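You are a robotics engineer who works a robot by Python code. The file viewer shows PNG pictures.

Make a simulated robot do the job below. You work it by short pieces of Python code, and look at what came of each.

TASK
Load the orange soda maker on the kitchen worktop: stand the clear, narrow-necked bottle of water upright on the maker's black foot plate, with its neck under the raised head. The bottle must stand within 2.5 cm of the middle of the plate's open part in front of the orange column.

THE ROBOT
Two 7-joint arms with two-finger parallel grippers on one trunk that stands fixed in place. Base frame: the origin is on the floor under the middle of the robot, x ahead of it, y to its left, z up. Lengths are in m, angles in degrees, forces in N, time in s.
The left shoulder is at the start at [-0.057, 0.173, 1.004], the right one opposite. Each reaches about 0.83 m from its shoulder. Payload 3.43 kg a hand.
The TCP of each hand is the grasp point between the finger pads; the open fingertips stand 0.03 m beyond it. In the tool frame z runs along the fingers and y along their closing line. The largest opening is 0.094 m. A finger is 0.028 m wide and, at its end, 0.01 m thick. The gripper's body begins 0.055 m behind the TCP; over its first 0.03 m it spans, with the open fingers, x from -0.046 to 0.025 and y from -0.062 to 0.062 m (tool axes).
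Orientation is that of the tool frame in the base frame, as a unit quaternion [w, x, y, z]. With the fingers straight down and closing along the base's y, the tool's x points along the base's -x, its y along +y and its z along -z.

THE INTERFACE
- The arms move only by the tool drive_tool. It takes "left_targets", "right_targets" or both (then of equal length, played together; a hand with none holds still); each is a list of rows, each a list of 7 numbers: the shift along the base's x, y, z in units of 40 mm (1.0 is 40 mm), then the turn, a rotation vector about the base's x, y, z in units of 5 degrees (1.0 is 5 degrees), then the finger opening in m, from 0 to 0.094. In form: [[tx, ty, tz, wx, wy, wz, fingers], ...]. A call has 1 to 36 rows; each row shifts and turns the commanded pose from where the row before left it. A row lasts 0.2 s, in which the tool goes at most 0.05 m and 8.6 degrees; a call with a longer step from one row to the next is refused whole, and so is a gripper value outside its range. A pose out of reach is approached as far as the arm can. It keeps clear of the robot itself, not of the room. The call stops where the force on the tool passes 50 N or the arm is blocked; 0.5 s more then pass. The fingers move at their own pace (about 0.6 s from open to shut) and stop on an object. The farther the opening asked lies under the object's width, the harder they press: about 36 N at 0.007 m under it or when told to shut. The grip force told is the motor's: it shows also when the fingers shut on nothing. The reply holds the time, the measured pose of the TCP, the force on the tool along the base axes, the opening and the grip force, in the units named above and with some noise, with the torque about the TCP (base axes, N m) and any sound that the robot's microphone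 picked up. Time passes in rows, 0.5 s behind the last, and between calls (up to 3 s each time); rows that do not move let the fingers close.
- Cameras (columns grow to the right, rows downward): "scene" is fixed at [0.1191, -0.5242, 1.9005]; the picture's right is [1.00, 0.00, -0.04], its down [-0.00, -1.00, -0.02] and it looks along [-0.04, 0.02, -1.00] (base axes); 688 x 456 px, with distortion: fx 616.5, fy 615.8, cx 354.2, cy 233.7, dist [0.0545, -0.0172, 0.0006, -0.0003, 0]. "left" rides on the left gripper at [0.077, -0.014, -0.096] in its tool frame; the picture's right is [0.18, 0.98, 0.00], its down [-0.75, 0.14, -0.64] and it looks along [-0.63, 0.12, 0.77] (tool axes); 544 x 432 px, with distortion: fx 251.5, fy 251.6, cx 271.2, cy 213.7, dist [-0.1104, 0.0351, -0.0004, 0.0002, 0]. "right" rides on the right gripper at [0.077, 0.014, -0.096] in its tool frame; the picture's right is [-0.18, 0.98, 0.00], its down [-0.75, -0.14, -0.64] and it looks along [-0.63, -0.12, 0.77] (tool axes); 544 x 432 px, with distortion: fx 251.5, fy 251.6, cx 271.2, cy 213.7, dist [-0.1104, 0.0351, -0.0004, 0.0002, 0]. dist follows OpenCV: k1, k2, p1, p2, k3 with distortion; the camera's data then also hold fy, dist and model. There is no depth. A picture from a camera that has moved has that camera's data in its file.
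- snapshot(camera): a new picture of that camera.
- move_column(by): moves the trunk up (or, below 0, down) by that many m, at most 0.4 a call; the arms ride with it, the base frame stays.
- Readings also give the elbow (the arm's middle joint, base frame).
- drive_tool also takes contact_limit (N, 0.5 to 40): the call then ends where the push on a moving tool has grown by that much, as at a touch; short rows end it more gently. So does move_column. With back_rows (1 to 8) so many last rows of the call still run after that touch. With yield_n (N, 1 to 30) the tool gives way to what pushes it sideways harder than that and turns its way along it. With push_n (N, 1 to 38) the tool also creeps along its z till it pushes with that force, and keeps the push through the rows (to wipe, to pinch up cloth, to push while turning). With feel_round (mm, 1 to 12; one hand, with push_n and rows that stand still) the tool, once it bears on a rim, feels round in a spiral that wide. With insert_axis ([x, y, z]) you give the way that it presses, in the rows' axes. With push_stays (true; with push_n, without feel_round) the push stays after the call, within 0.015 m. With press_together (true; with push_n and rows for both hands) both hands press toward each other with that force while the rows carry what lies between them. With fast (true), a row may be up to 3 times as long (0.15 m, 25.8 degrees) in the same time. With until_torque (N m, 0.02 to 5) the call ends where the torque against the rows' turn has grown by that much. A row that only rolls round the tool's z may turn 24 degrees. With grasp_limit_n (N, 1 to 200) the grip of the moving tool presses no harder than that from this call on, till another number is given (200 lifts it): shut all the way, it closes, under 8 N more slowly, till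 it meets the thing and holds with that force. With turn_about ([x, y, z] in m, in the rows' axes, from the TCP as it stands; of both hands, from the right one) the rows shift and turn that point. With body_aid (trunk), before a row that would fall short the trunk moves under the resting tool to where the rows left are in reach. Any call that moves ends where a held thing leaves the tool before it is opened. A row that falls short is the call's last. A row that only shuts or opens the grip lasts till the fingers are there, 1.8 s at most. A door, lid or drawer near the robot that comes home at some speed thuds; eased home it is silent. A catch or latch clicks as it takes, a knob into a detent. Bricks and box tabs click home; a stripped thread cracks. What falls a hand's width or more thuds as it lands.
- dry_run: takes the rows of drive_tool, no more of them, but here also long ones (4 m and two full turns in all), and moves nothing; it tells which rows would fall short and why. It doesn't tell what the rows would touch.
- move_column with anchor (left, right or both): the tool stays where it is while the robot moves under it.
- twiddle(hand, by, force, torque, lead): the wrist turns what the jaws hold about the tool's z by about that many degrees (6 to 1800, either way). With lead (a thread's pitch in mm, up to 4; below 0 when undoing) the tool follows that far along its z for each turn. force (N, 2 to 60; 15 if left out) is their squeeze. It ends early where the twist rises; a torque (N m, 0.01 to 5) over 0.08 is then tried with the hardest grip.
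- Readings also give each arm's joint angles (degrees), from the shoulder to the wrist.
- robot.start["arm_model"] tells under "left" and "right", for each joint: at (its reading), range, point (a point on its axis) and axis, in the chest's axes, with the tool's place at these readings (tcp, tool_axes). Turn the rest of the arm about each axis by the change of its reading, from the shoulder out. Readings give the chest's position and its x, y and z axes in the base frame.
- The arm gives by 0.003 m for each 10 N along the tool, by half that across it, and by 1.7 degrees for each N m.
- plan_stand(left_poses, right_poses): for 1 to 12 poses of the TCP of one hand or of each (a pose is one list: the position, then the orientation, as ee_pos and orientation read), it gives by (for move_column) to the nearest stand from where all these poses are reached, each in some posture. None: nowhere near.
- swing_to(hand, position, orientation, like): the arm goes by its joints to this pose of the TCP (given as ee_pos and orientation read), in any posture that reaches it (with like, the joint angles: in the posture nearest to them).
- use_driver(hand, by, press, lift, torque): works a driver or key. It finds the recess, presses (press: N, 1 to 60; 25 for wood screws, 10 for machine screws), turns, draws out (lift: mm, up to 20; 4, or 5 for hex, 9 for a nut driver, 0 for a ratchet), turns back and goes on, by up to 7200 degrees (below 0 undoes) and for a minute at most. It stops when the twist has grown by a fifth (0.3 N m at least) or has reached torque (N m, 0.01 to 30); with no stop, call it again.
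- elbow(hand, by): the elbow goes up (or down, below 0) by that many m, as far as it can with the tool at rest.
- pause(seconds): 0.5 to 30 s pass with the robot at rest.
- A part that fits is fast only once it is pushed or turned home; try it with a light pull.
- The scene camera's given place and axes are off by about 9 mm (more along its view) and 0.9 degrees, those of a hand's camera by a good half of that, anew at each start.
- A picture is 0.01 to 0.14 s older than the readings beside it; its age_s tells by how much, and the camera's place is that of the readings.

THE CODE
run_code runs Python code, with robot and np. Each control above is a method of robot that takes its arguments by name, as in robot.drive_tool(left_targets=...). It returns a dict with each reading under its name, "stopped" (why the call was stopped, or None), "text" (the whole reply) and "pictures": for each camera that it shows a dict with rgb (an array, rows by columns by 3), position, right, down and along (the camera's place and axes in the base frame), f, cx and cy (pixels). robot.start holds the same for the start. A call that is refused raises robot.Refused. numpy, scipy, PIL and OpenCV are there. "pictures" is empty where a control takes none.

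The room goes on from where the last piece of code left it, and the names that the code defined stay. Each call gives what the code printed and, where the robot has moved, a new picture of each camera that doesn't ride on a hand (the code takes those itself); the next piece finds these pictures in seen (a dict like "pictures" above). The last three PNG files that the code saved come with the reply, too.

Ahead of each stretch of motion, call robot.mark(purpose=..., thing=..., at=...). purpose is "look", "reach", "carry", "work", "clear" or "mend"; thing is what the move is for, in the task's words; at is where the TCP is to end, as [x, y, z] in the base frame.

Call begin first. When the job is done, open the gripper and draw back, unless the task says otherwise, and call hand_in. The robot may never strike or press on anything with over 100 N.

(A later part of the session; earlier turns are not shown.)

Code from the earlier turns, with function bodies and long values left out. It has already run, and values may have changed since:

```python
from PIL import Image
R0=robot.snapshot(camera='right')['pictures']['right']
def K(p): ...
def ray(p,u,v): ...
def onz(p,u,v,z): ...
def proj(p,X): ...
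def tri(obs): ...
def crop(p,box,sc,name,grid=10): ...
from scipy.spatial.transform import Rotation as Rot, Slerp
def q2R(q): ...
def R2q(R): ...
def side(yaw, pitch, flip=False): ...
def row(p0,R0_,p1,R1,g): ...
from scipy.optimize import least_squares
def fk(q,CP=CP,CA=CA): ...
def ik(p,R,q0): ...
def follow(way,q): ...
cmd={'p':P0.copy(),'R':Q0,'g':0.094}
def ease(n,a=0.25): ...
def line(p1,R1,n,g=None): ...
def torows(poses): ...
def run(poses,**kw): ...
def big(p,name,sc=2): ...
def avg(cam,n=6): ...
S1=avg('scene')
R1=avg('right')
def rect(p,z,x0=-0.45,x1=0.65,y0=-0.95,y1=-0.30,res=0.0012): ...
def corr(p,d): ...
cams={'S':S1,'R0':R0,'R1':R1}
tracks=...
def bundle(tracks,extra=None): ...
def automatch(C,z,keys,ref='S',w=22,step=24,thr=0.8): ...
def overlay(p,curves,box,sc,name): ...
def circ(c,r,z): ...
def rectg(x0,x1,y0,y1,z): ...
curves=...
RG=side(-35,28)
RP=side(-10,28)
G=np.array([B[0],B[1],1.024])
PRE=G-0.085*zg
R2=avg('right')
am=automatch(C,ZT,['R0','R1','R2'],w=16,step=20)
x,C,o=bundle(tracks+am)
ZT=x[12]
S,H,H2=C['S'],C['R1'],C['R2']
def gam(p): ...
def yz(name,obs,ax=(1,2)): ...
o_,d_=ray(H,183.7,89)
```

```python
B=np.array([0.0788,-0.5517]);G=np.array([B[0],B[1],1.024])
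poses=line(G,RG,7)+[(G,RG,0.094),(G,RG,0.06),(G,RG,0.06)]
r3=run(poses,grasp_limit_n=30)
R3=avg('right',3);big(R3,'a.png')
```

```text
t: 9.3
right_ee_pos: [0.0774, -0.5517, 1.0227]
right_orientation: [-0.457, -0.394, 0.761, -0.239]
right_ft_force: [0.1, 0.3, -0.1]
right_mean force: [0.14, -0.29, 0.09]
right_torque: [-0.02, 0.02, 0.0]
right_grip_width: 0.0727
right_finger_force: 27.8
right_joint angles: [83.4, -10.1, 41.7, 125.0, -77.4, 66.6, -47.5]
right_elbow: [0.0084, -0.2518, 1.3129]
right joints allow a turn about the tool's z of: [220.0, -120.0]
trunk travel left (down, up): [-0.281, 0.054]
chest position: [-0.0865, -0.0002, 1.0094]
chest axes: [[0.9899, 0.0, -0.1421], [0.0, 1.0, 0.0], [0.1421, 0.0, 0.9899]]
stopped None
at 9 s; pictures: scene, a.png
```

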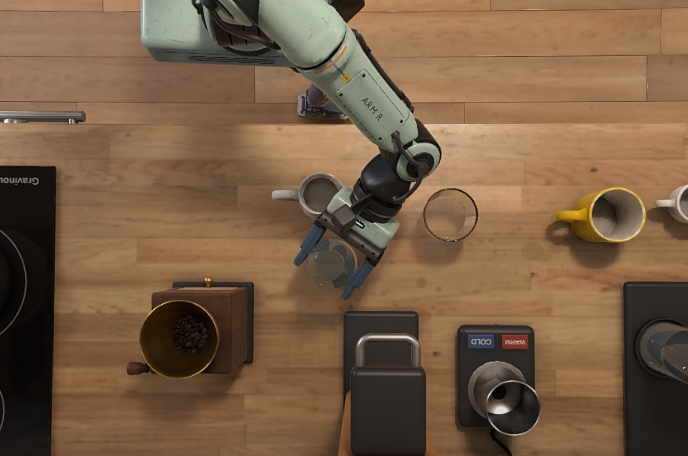

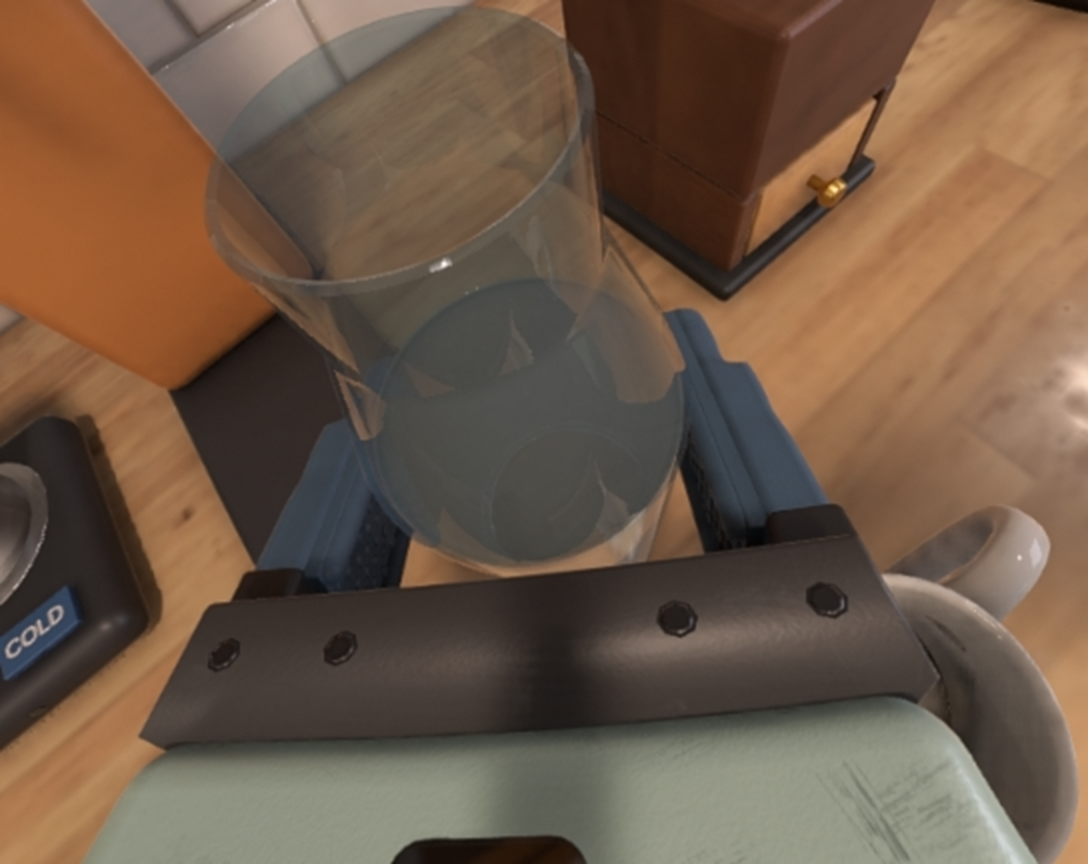

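```python
def bez(ctrl,R1_,n,g=None,a=0.35):
    ctrl=np.array([cmd['p']]+[np.array(c,float) for c in ctrl]);ts=np.linspace(0,1,400)
    P=[]
    for t in ts:
        c=ctrl.copy()
        while len(c)>1: c=c[:-1]*(1-t)+c[1:]*t
        P.append(c[0])
    P=np.array(P);L=np.r_[0,np.cumsum(np.linalg.norm(np.diff(P,axis=0),axis=1))];L/=L[-1]
    sl=Slerp([0,1],Rot.concatenate([cmd['R'],R1_]));g=cmd['g'] if g is None else g
    return [(np.array([np.interp(t,L,P[:,i]) for i in range(3)]),sl(min(1,t*t*(3-2*t))),g) for t in ease(n,a)]
robot.mark(purpose='carry',thing='clear bottle of water',at=[0.151,-0.697,1.037])
poses=bez([G+[0,0,0.025],G+[0.015,-0.005,0.025],[0.122,-0.586,1.049]],side(-22,28),8)
r4=run(poses)
R4=avg('right',3);big(R4,'a.png')
Image.fromarray(np.hstack([R3['rgb'],R4['rgb']])).save('b.png')
print(np.degrees((q2R(r4['right_orientation'])*q2R(r3['right_orientation']).inv()).as_rotvec()))
```

```text
t: 11.5
right_ee_pos: [0.1207, -0.5875, 1.0483]
right_orientation: [-0.427, -0.478, 0.711, -0.29]
right_ft_force: [0.7, 0.2, -6.4]
right_torque: [0.0, 0.05, -0.02]
right_grip_width: 0.0727
right_finger_force: 27.9
right_joint angles: [83.9, -10.6, 41.0, 119.4, -82.4, 57.4, -56.7]
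right_elbow: [0.0067, -0.2494, 1.3121]
right joints allow a turn about the tool's z of: [230.0, -110.0]
trunk travel left (down, up): [-0.281, 0.054]
chest position: [-0.0864, -0.0005, 1.0095]
chest axes: [[0.9899, 0.0, -0.1421], [0.0, 1.0, 0.0003], [0.1421, -0.0003, 0.9899]]
stopped None
[-0.0635  0.0002 13.0985]
at 12 s; pictures: scene, a.png, b.png
```

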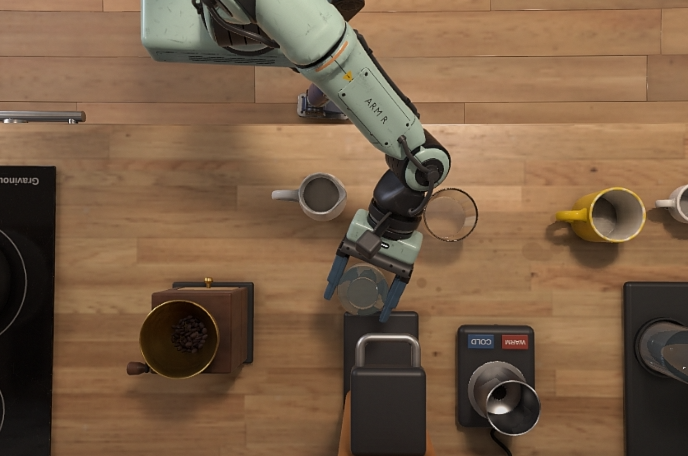

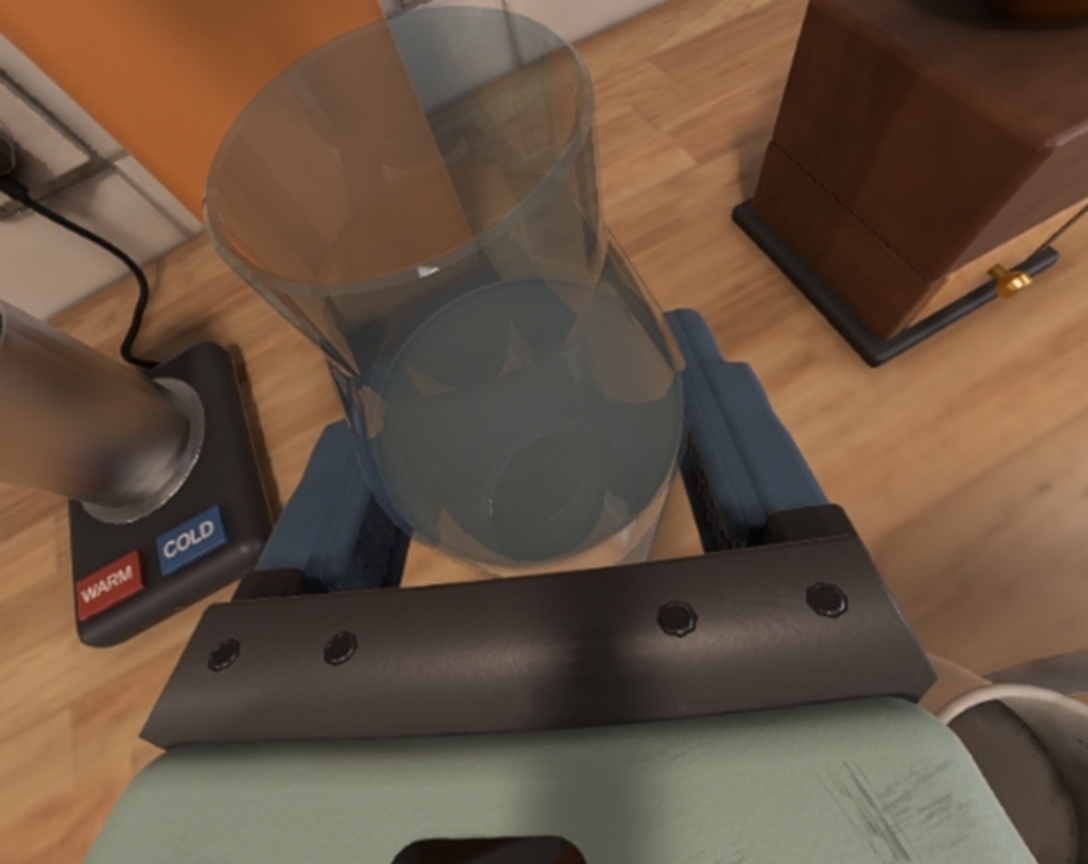

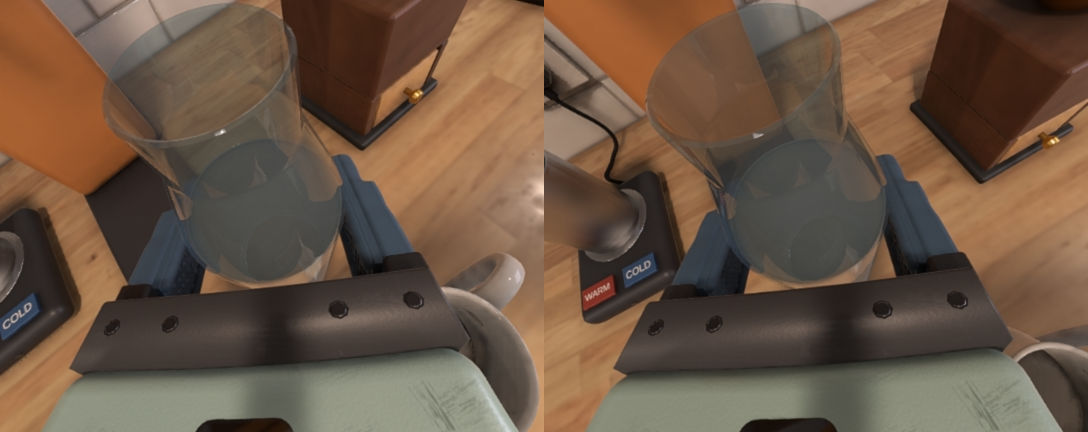

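```python
PL=np.array([0.1512,-0.696,1.0475])
poses=bez([[0.148,-0.615,1.048],PL],RP,12,a=0.25)
r5=run(poses,contact_limit=4)
R5=avg('right',3);big(R5,'a.png')
```

```text
t: 16.8
right_ee_pos: [0.1499, -0.6962, 1.0466]
right_orientation: [-0.394, -0.55, 0.659, -0.329]
right_ft_force: [0.1, 0.1, -6.0]
right_torque: [0.0, 0.05, 0.03]
right_grip_width: 0.0727
right_finger_force: 28.1
right_joint angles: [85.5, 2.2, 35.9, 103.0, -92.7, 45.1, -67.2]
right_elbow: [0.0088, -0.3231, 1.2865]
right joints allow a turn about the tool's z of: [230.0, -100.0]
trunk travel left (down, up): [-0.281, 0.054]
chest position: [-0.0864, -0.0007, 1.0095]
chest axes: [[0.9899, 0.0001, -0.1421], [0.0, 1.0, 0.0005], [0.1421, -0.0005, 0.9899]]
stopped None
at 17 s; pictures: scene, a.png
```

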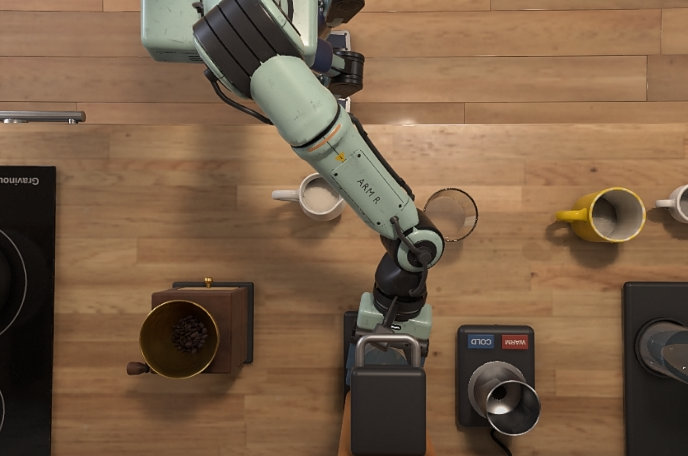

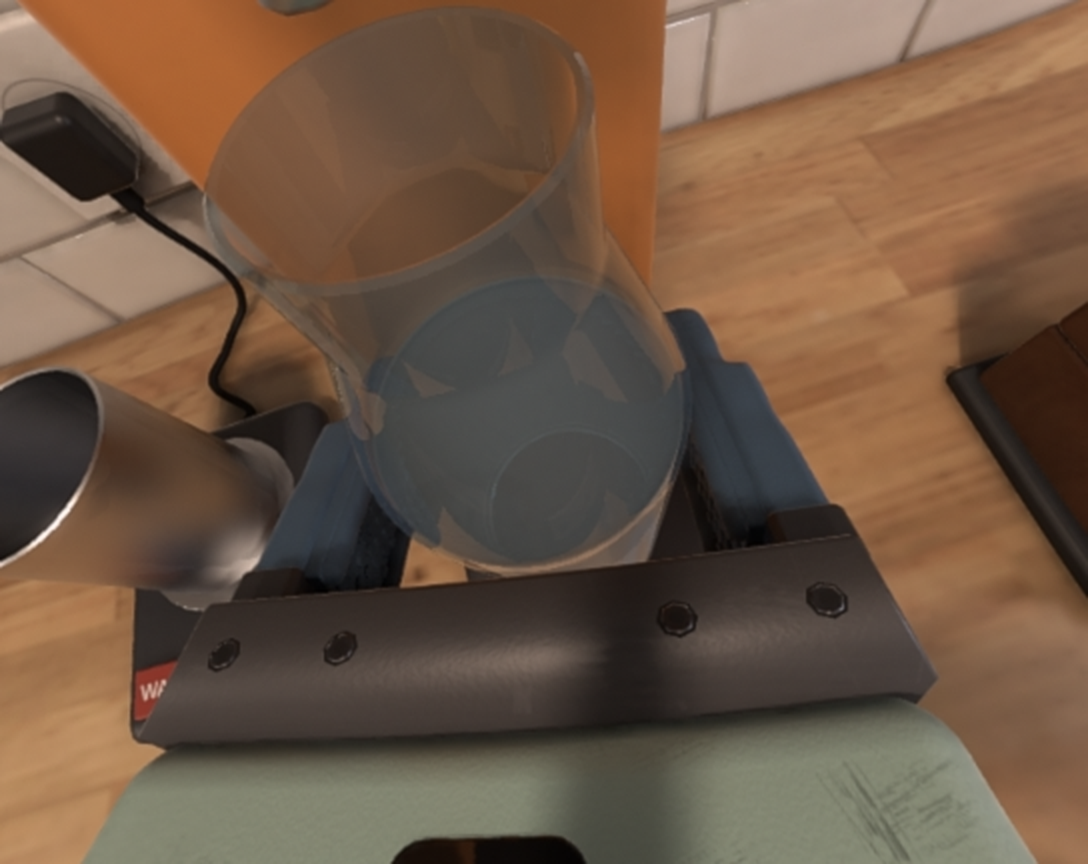

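```python
H5=corr(R5,x[6:12])
print('nozzle',tri([(H,183.7,88.7),(H5,147.5,0)]))
def fitcirc(p,pts,r_,x0):
    def f(c):
        return [np.linalg.norm(onz(p,u,v,c[2])[:2]-c[:2])-r_ for u,v in pts]
    o_=least_squares(f,x0);return o_.x,o_.fun
mp=[(u/2-.25,v/2-.25) for u,v in [(204,210),(232,125),(320,45),(460,7),(560,36),(594,95),(540,200),(440,268),(330,293),(240,272)]]
print(fitcirc(H5,mp,0.0198,[0.15,-0.696,1.13]))
print(fitcirc(corr(R3,x[6:12]),mp,0.0198,[0.079,-0.552,1.106]))
```

```text
nozzle (array([ 0.1508, -0.6779,  1.1501]), [0.000138196662421018, 0.0001381966624209211])
(array([ 0.152 , -0.6951,  1.1319]), array([ 0.0001, -0.0001,  0.0002, -0.0002, -0.0001,  0.0003, -0.0001,  0.    , -0.0001,  0.    ]))
(array([ 0.0803, -0.5508,  1.1083]), array([-0.    , -0.0001,  0.0003, -0.0002, -0.0002,  0.0002, -0.    ,  0.0001, -0.0001, -0.0001]))
at 17 s; pictures: none, as the robot has not moved
```

```python
dz=np.cumsum([0.002,0.0025,0.002,0.0015]+[0.001]*10)
poses=[(PL-[0,0,d],RP,0.06) for d in dz]
r6=run(poses,contact_limit=4)
```

```text
t: 18.4
right_ee_pos: [0.1505, -0.6956, 1.0402]
right_orientation: [-0.394, -0.55, 0.658, -0.331]
right_ft_force: [0.1, -0.7, -3.1]
right_torque: [-0.11, -0.04, 0.01]
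right_grip_width: 0.0727
right_finger_force: 28.1
right_joint angles: [85.2, 2.7, 35.7, 103.5, -94.2, 45.3, -65.6]
right_elbow: [0.0081, -0.3251, 1.2858]
right joints allow a turn about the tool's z of: [230.0, -100.0]
trunk travel left (down, up): [-0.281, 0.054]
chest position: [-0.0865, -0.0004, 1.0094]
chest axes: [[0.9899, 0.0, -0.1421], [0.0, 1.0, 0.0003], [0.1421, -0.0003, 0.9899]]
stopped in row 6 (right hand): the force on the tool changed by as much as was asked; the commanded pose now lies on the row's line, as far along as the tool got
stopped stopped in row 6 (right hand): the force on the tool changed by as much as was asked; the commanded pose now lies on the row's line, as far along as the tool got
at 18 s; pictures: scene
```

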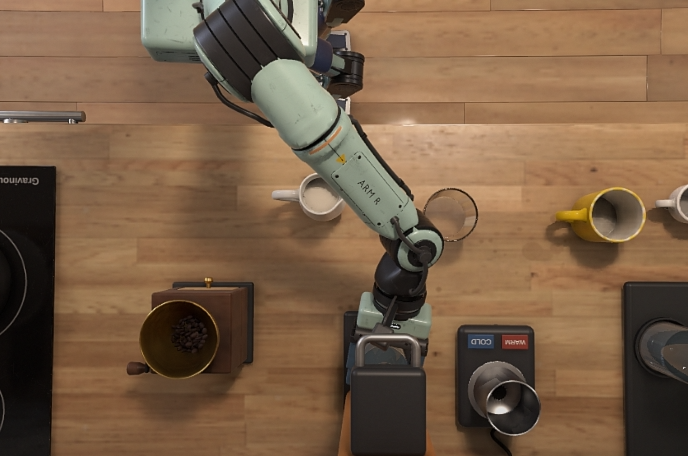

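```python
p=cmd['p']-[0,0,0.001];Rc=cmd['R']
r7=run([(p,Rc,0.06)])
if r7['right_ft_force'][2]>-2.5:
    robot.mark(purpose='clear',thing='clear bottle of water',at=[0.183,-0.51,1.13])
    r8=run([(p,Rc,0.078),(p,Rc,0.094)])
R8=avg('right',3);big(R8,'a.png')
```

```text
t: 18.8
right_ee_pos: [0.1505, -0.6953, 1.0401]
right_orientation: [-0.395, -0.549, 0.658, -0.332]
right_ft_force: [0.2, -0.9, -2.5]
right_torque: [-0.13, -0.1, 0.02]
right_grip_width: 0.0727
right_finger_force: 27.9
right_joint angles: [85.2, 2.7, 35.7, 103.7, -94.5, 45.4, -65.2]
right_elbow: [0.0081, -0.3251, 1.2858]
right joints allow a turn about the tool's z of: [230.0, -100.0]
trunk travel left (down, up): [-0.281, 0.054]
chest position: [-0.0865, -0.0004, 1.0095]
chest axes: [[0.9899, 0.0, -0.142], [0.0, 1.0, 0.0002], [0.142, -0.0002, 0.9899]]
stopped None
at 19 s; pictures: scene, a.png
```

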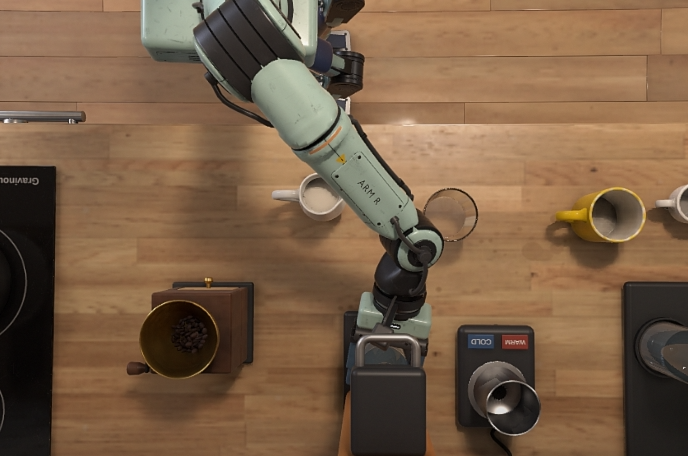

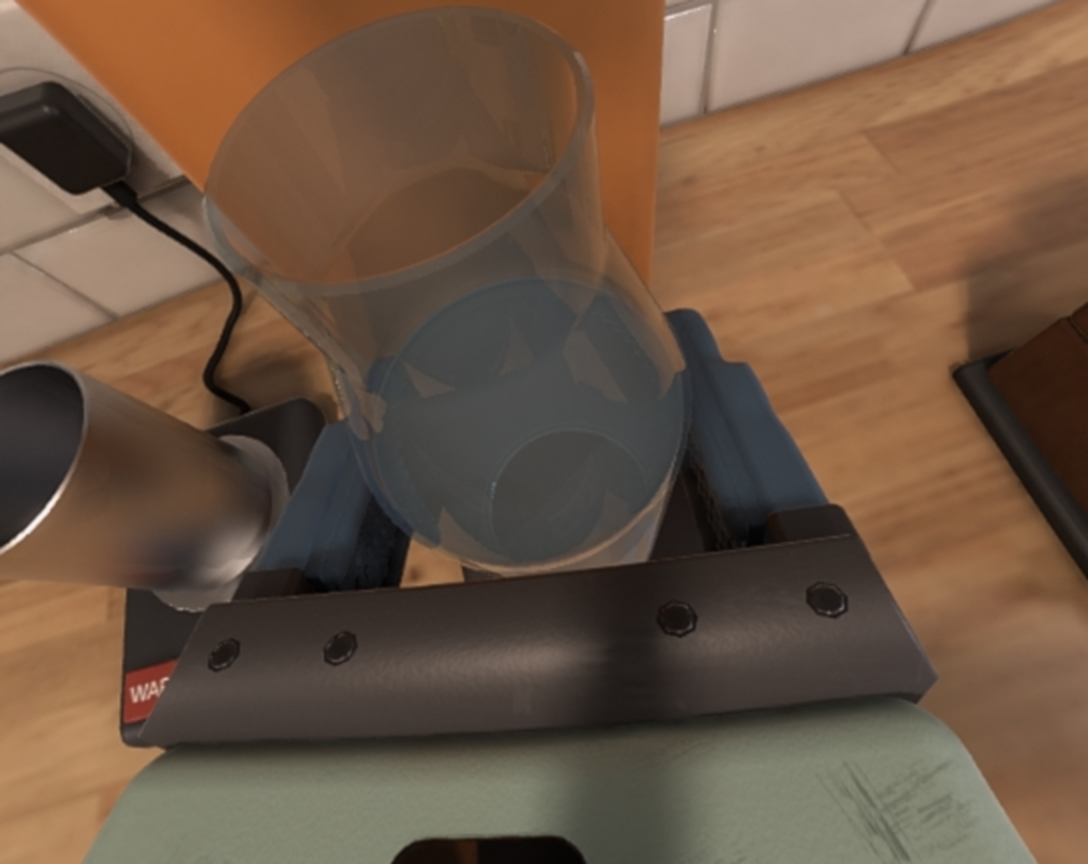

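```python
p=cmd['p']-[0,0,0.001]
robot.mark(purpose='clear',thing='clear bottle of water',at=[0.183,-0.51,1.13])
r8=run([(p,Rc,0.06),(p,Rc,0.078),(p,Rc,0.094)])
R8=avg('right',3);big(R8,'a.png')
back=-Rc.as_matrix()[:,2];back[2]=0;back/=np.linalg.norm(back)
out=bez([p+back*0.09+[0,0,0.003],p+back*0.15+[0,0,0.02],[0.183,-0.51,1.13]],side(-10,22),12)
for a,b,_ in out:
    print(a,'cam top',a+b.apply([0.10,0.014,-0.11]))
print(robot.dry_run(right_targets=torows(out))['text'])
```

```text
t: 19.9
right_ee_pos: [0.1486, -0.6961, 1.0392]
right_orientation: [-0.394, -0.55, 0.656, -0.334]
right_ft_force: [0.0, -0.2, -0.7]
right_mean force: [-0.19, -0.02, -0.07]
right_torque: [-0.01, 0.0, 0.0]
right_grip_width: 0.0936
right_finger_force: 0.2
right_joint angles: [85.2, 2.8, 35.6, 104.1, -95.4, 45.0, -64.4]
right_elbow: [0.0081, -0.3251, 1.2858]
right joints allow a turn about the tool's z of: [230.0, -100.0]
trunk travel left (down, up): [-0.281, 0.054]
chest position: [-0.0865, -0.0002, 1.0095]
chest axes: [[0.9899, 0.0, -0.142], [0.0, 1.0, 0.0], [0.142, 0.0, 0.9899]]
stopped None
[ 0.1511 -0.6922  1.0383] cam top [ 0.1458 -0.6405  1.1783]
[ 0.1529 -0.6822  1.0388] cam top [ 0.1476 -0.6303  1.1787]
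[ 0.1558 -0.6655  1.0399] cam top [ 0.1507 -0.613   1.1796]
[ 0.16   -0.6423  1.0425] cam top [ 0.1551 -0.5884  1.1817]
[ 0.1648 -0.6149  1.0478] cam top [ 0.1604 -0.5587  1.186 ]
[ 0.1695 -0.5883  1.0564] cam top [ 0.1656 -0.5293  1.1935]
[ 0.1739 -0.5634  1.0693] cam top [ 0.1705 -0.5018  1.2053]
[ 0.1777 -0.5415  1.0868] cam top [ 0.1747 -0.4776  1.2217]
[ 0.1803 -0.5261  1.1044] cam top [ 0.1776 -0.4608  1.2387]
[ 0.1819 -0.5166  1.1183] cam top [ 0.1793 -0.4508  1.2523]
[ 0.1827 -0.5116  1.1271] cam top [ 0.1802 -0.4456  1.261 ]
[ 0.183 -0.51   1.13 ] cam top [ 0.1804 -0.444   1.2639]
every row is in reach
at 20 s; pictures: scene, a.png
```

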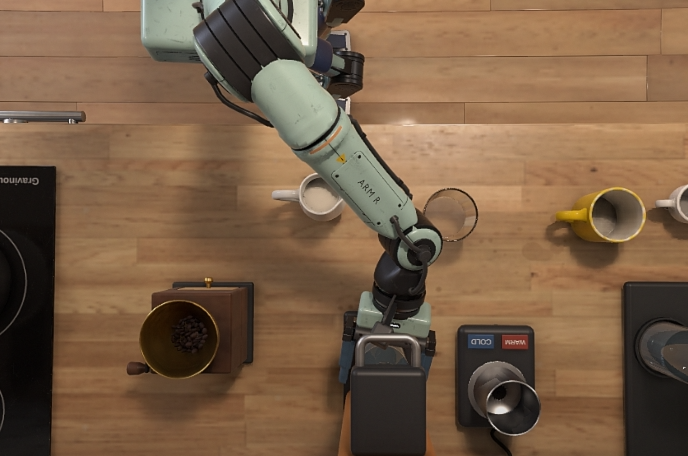

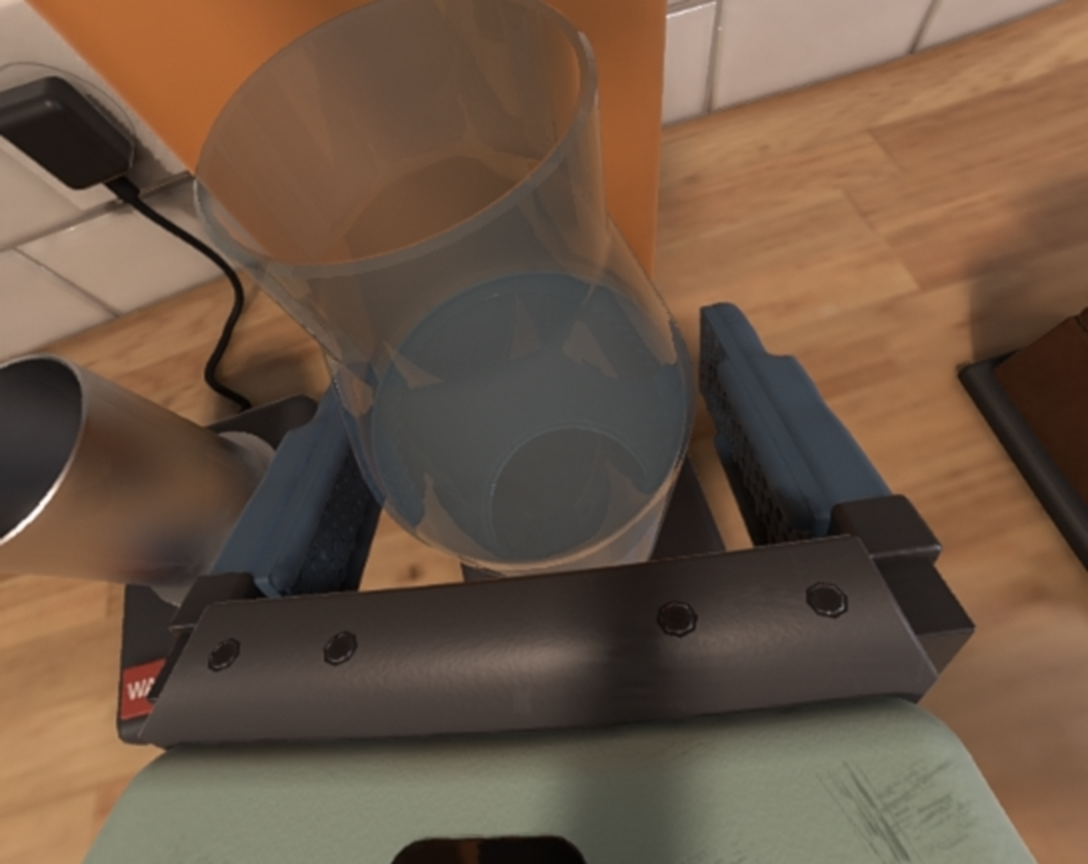

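```python
r9=run(out)
R9=avg('right');S9=avg('scene');H9=corr(R9,x[6:12])
big(R9,'a.png')
Bm=np.array([0.151,-0.696]);zp=ZT+0.017
prof=[(0.036,0.008),(0.036,0.134),(0.0198,0.201)]
overlay(H9,[circ(Bm,r_,zp+h) for r_,h in prof]+[rectg(0.091,0.211,-0.631,-0.761,zp)],(100,0,400,290),3,'b.png')
Image.fromarray(np.abs(S9['rgb'].astype(int)-S1['rgb']).clip(0,85).astype(np.uint8)*3).save('c.png')
```

```text
t: 22.7
right_ee_pos: [0.1823, -0.5094, 1.1301]
right_orientation: [-0.426, -0.536, 0.634, -0.36]
right_ft_force: [1.3, 0.2, 0.8]
right_torque: [0.01, -0.01, 0.02]
right_grip_width: 0.0936
right_finger_force: 0.0
right_joint angles: [71.8, -23.4, 42.4, 120.5, -77.2, 60.5, -66.9]
right_elbow: [-0.0224, -0.1774, 1.3258]
right joints allow a turn about the tool's z of: [320.0, -100.0]
trunk travel left (down, up): [-0.281, 0.054]
chest position: [-0.0865, -0.0002, 1.0096]
chest axes: [[0.9899, 0.0, -0.1419], [0.0, 1.0, 0.0], [0.1419, 0.0, 0.9899]]
stopped None
at 23 s; pictures: scene, a.png, b.png, c.png
```

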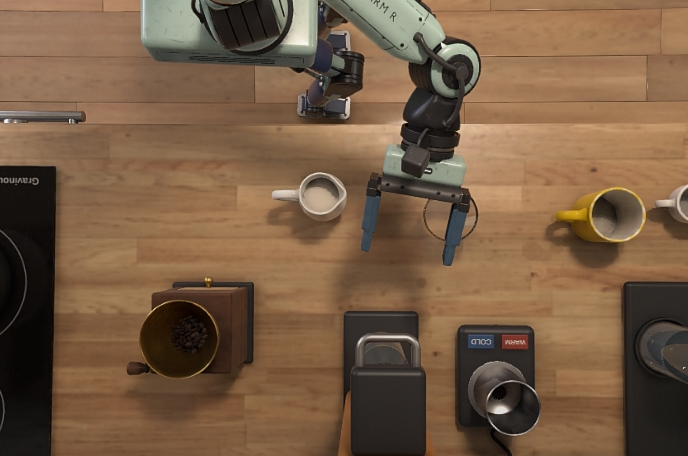

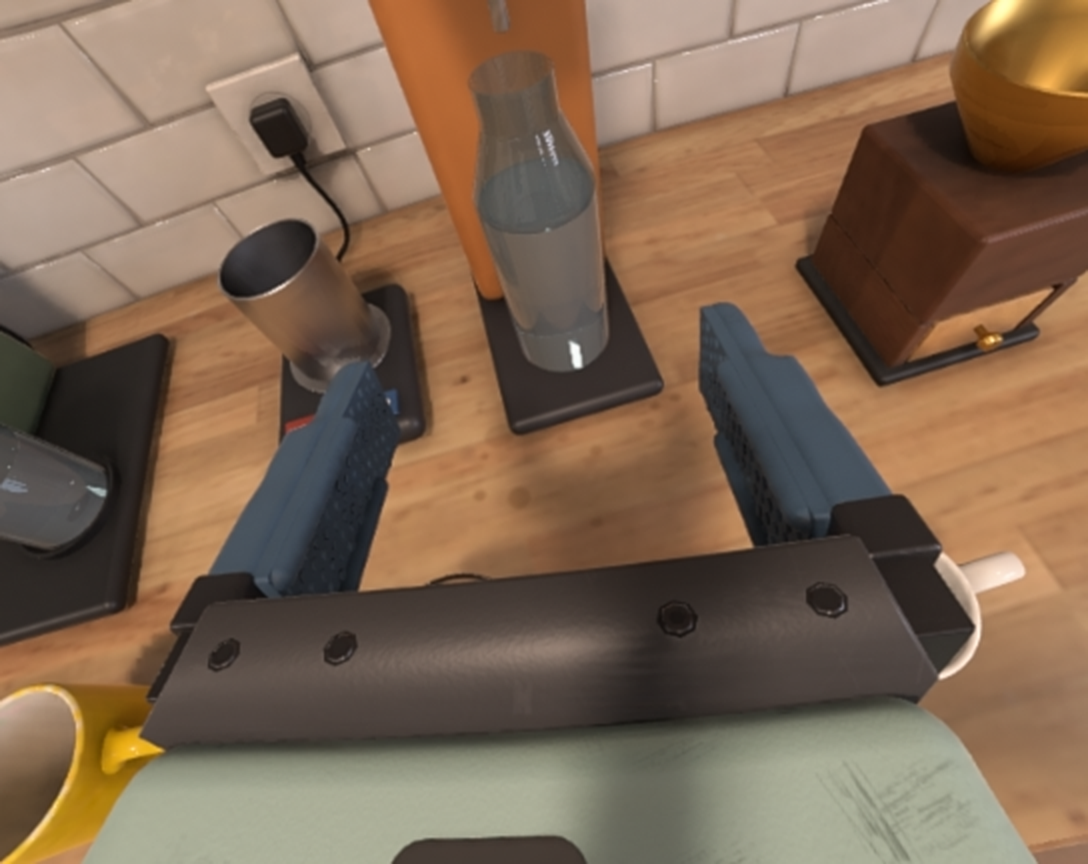

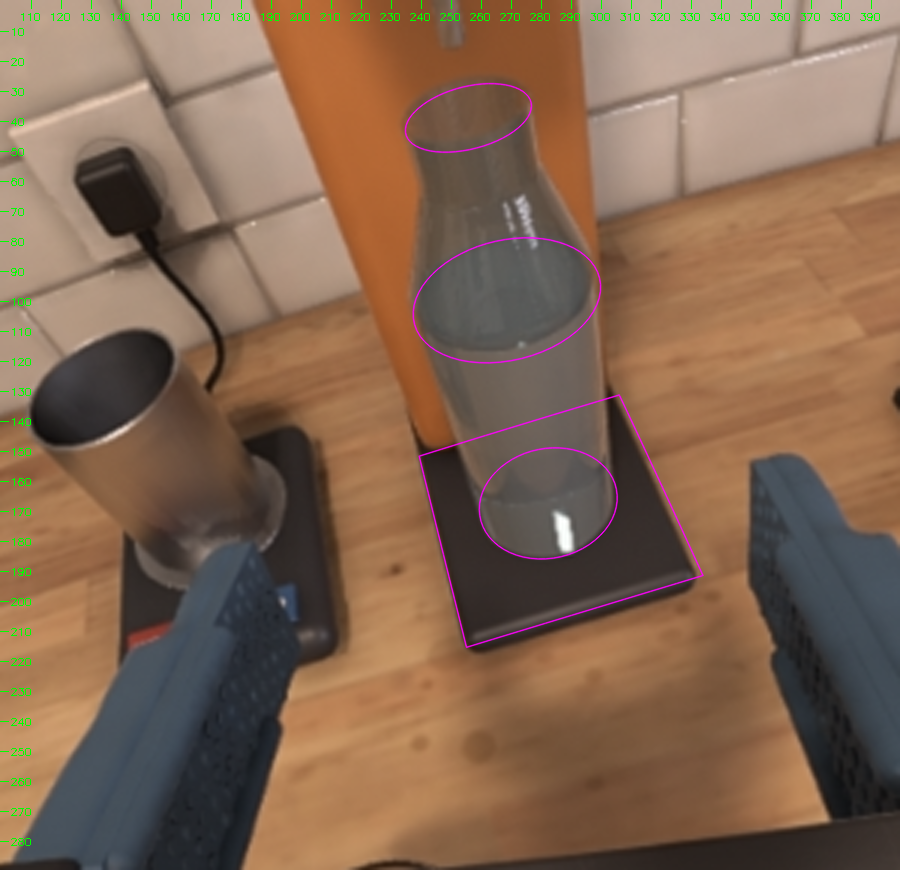

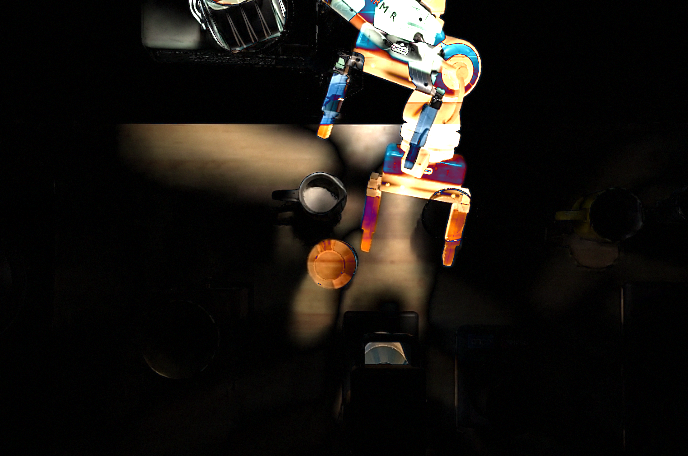

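Request:
hand_in()

```text
Handed in.
```

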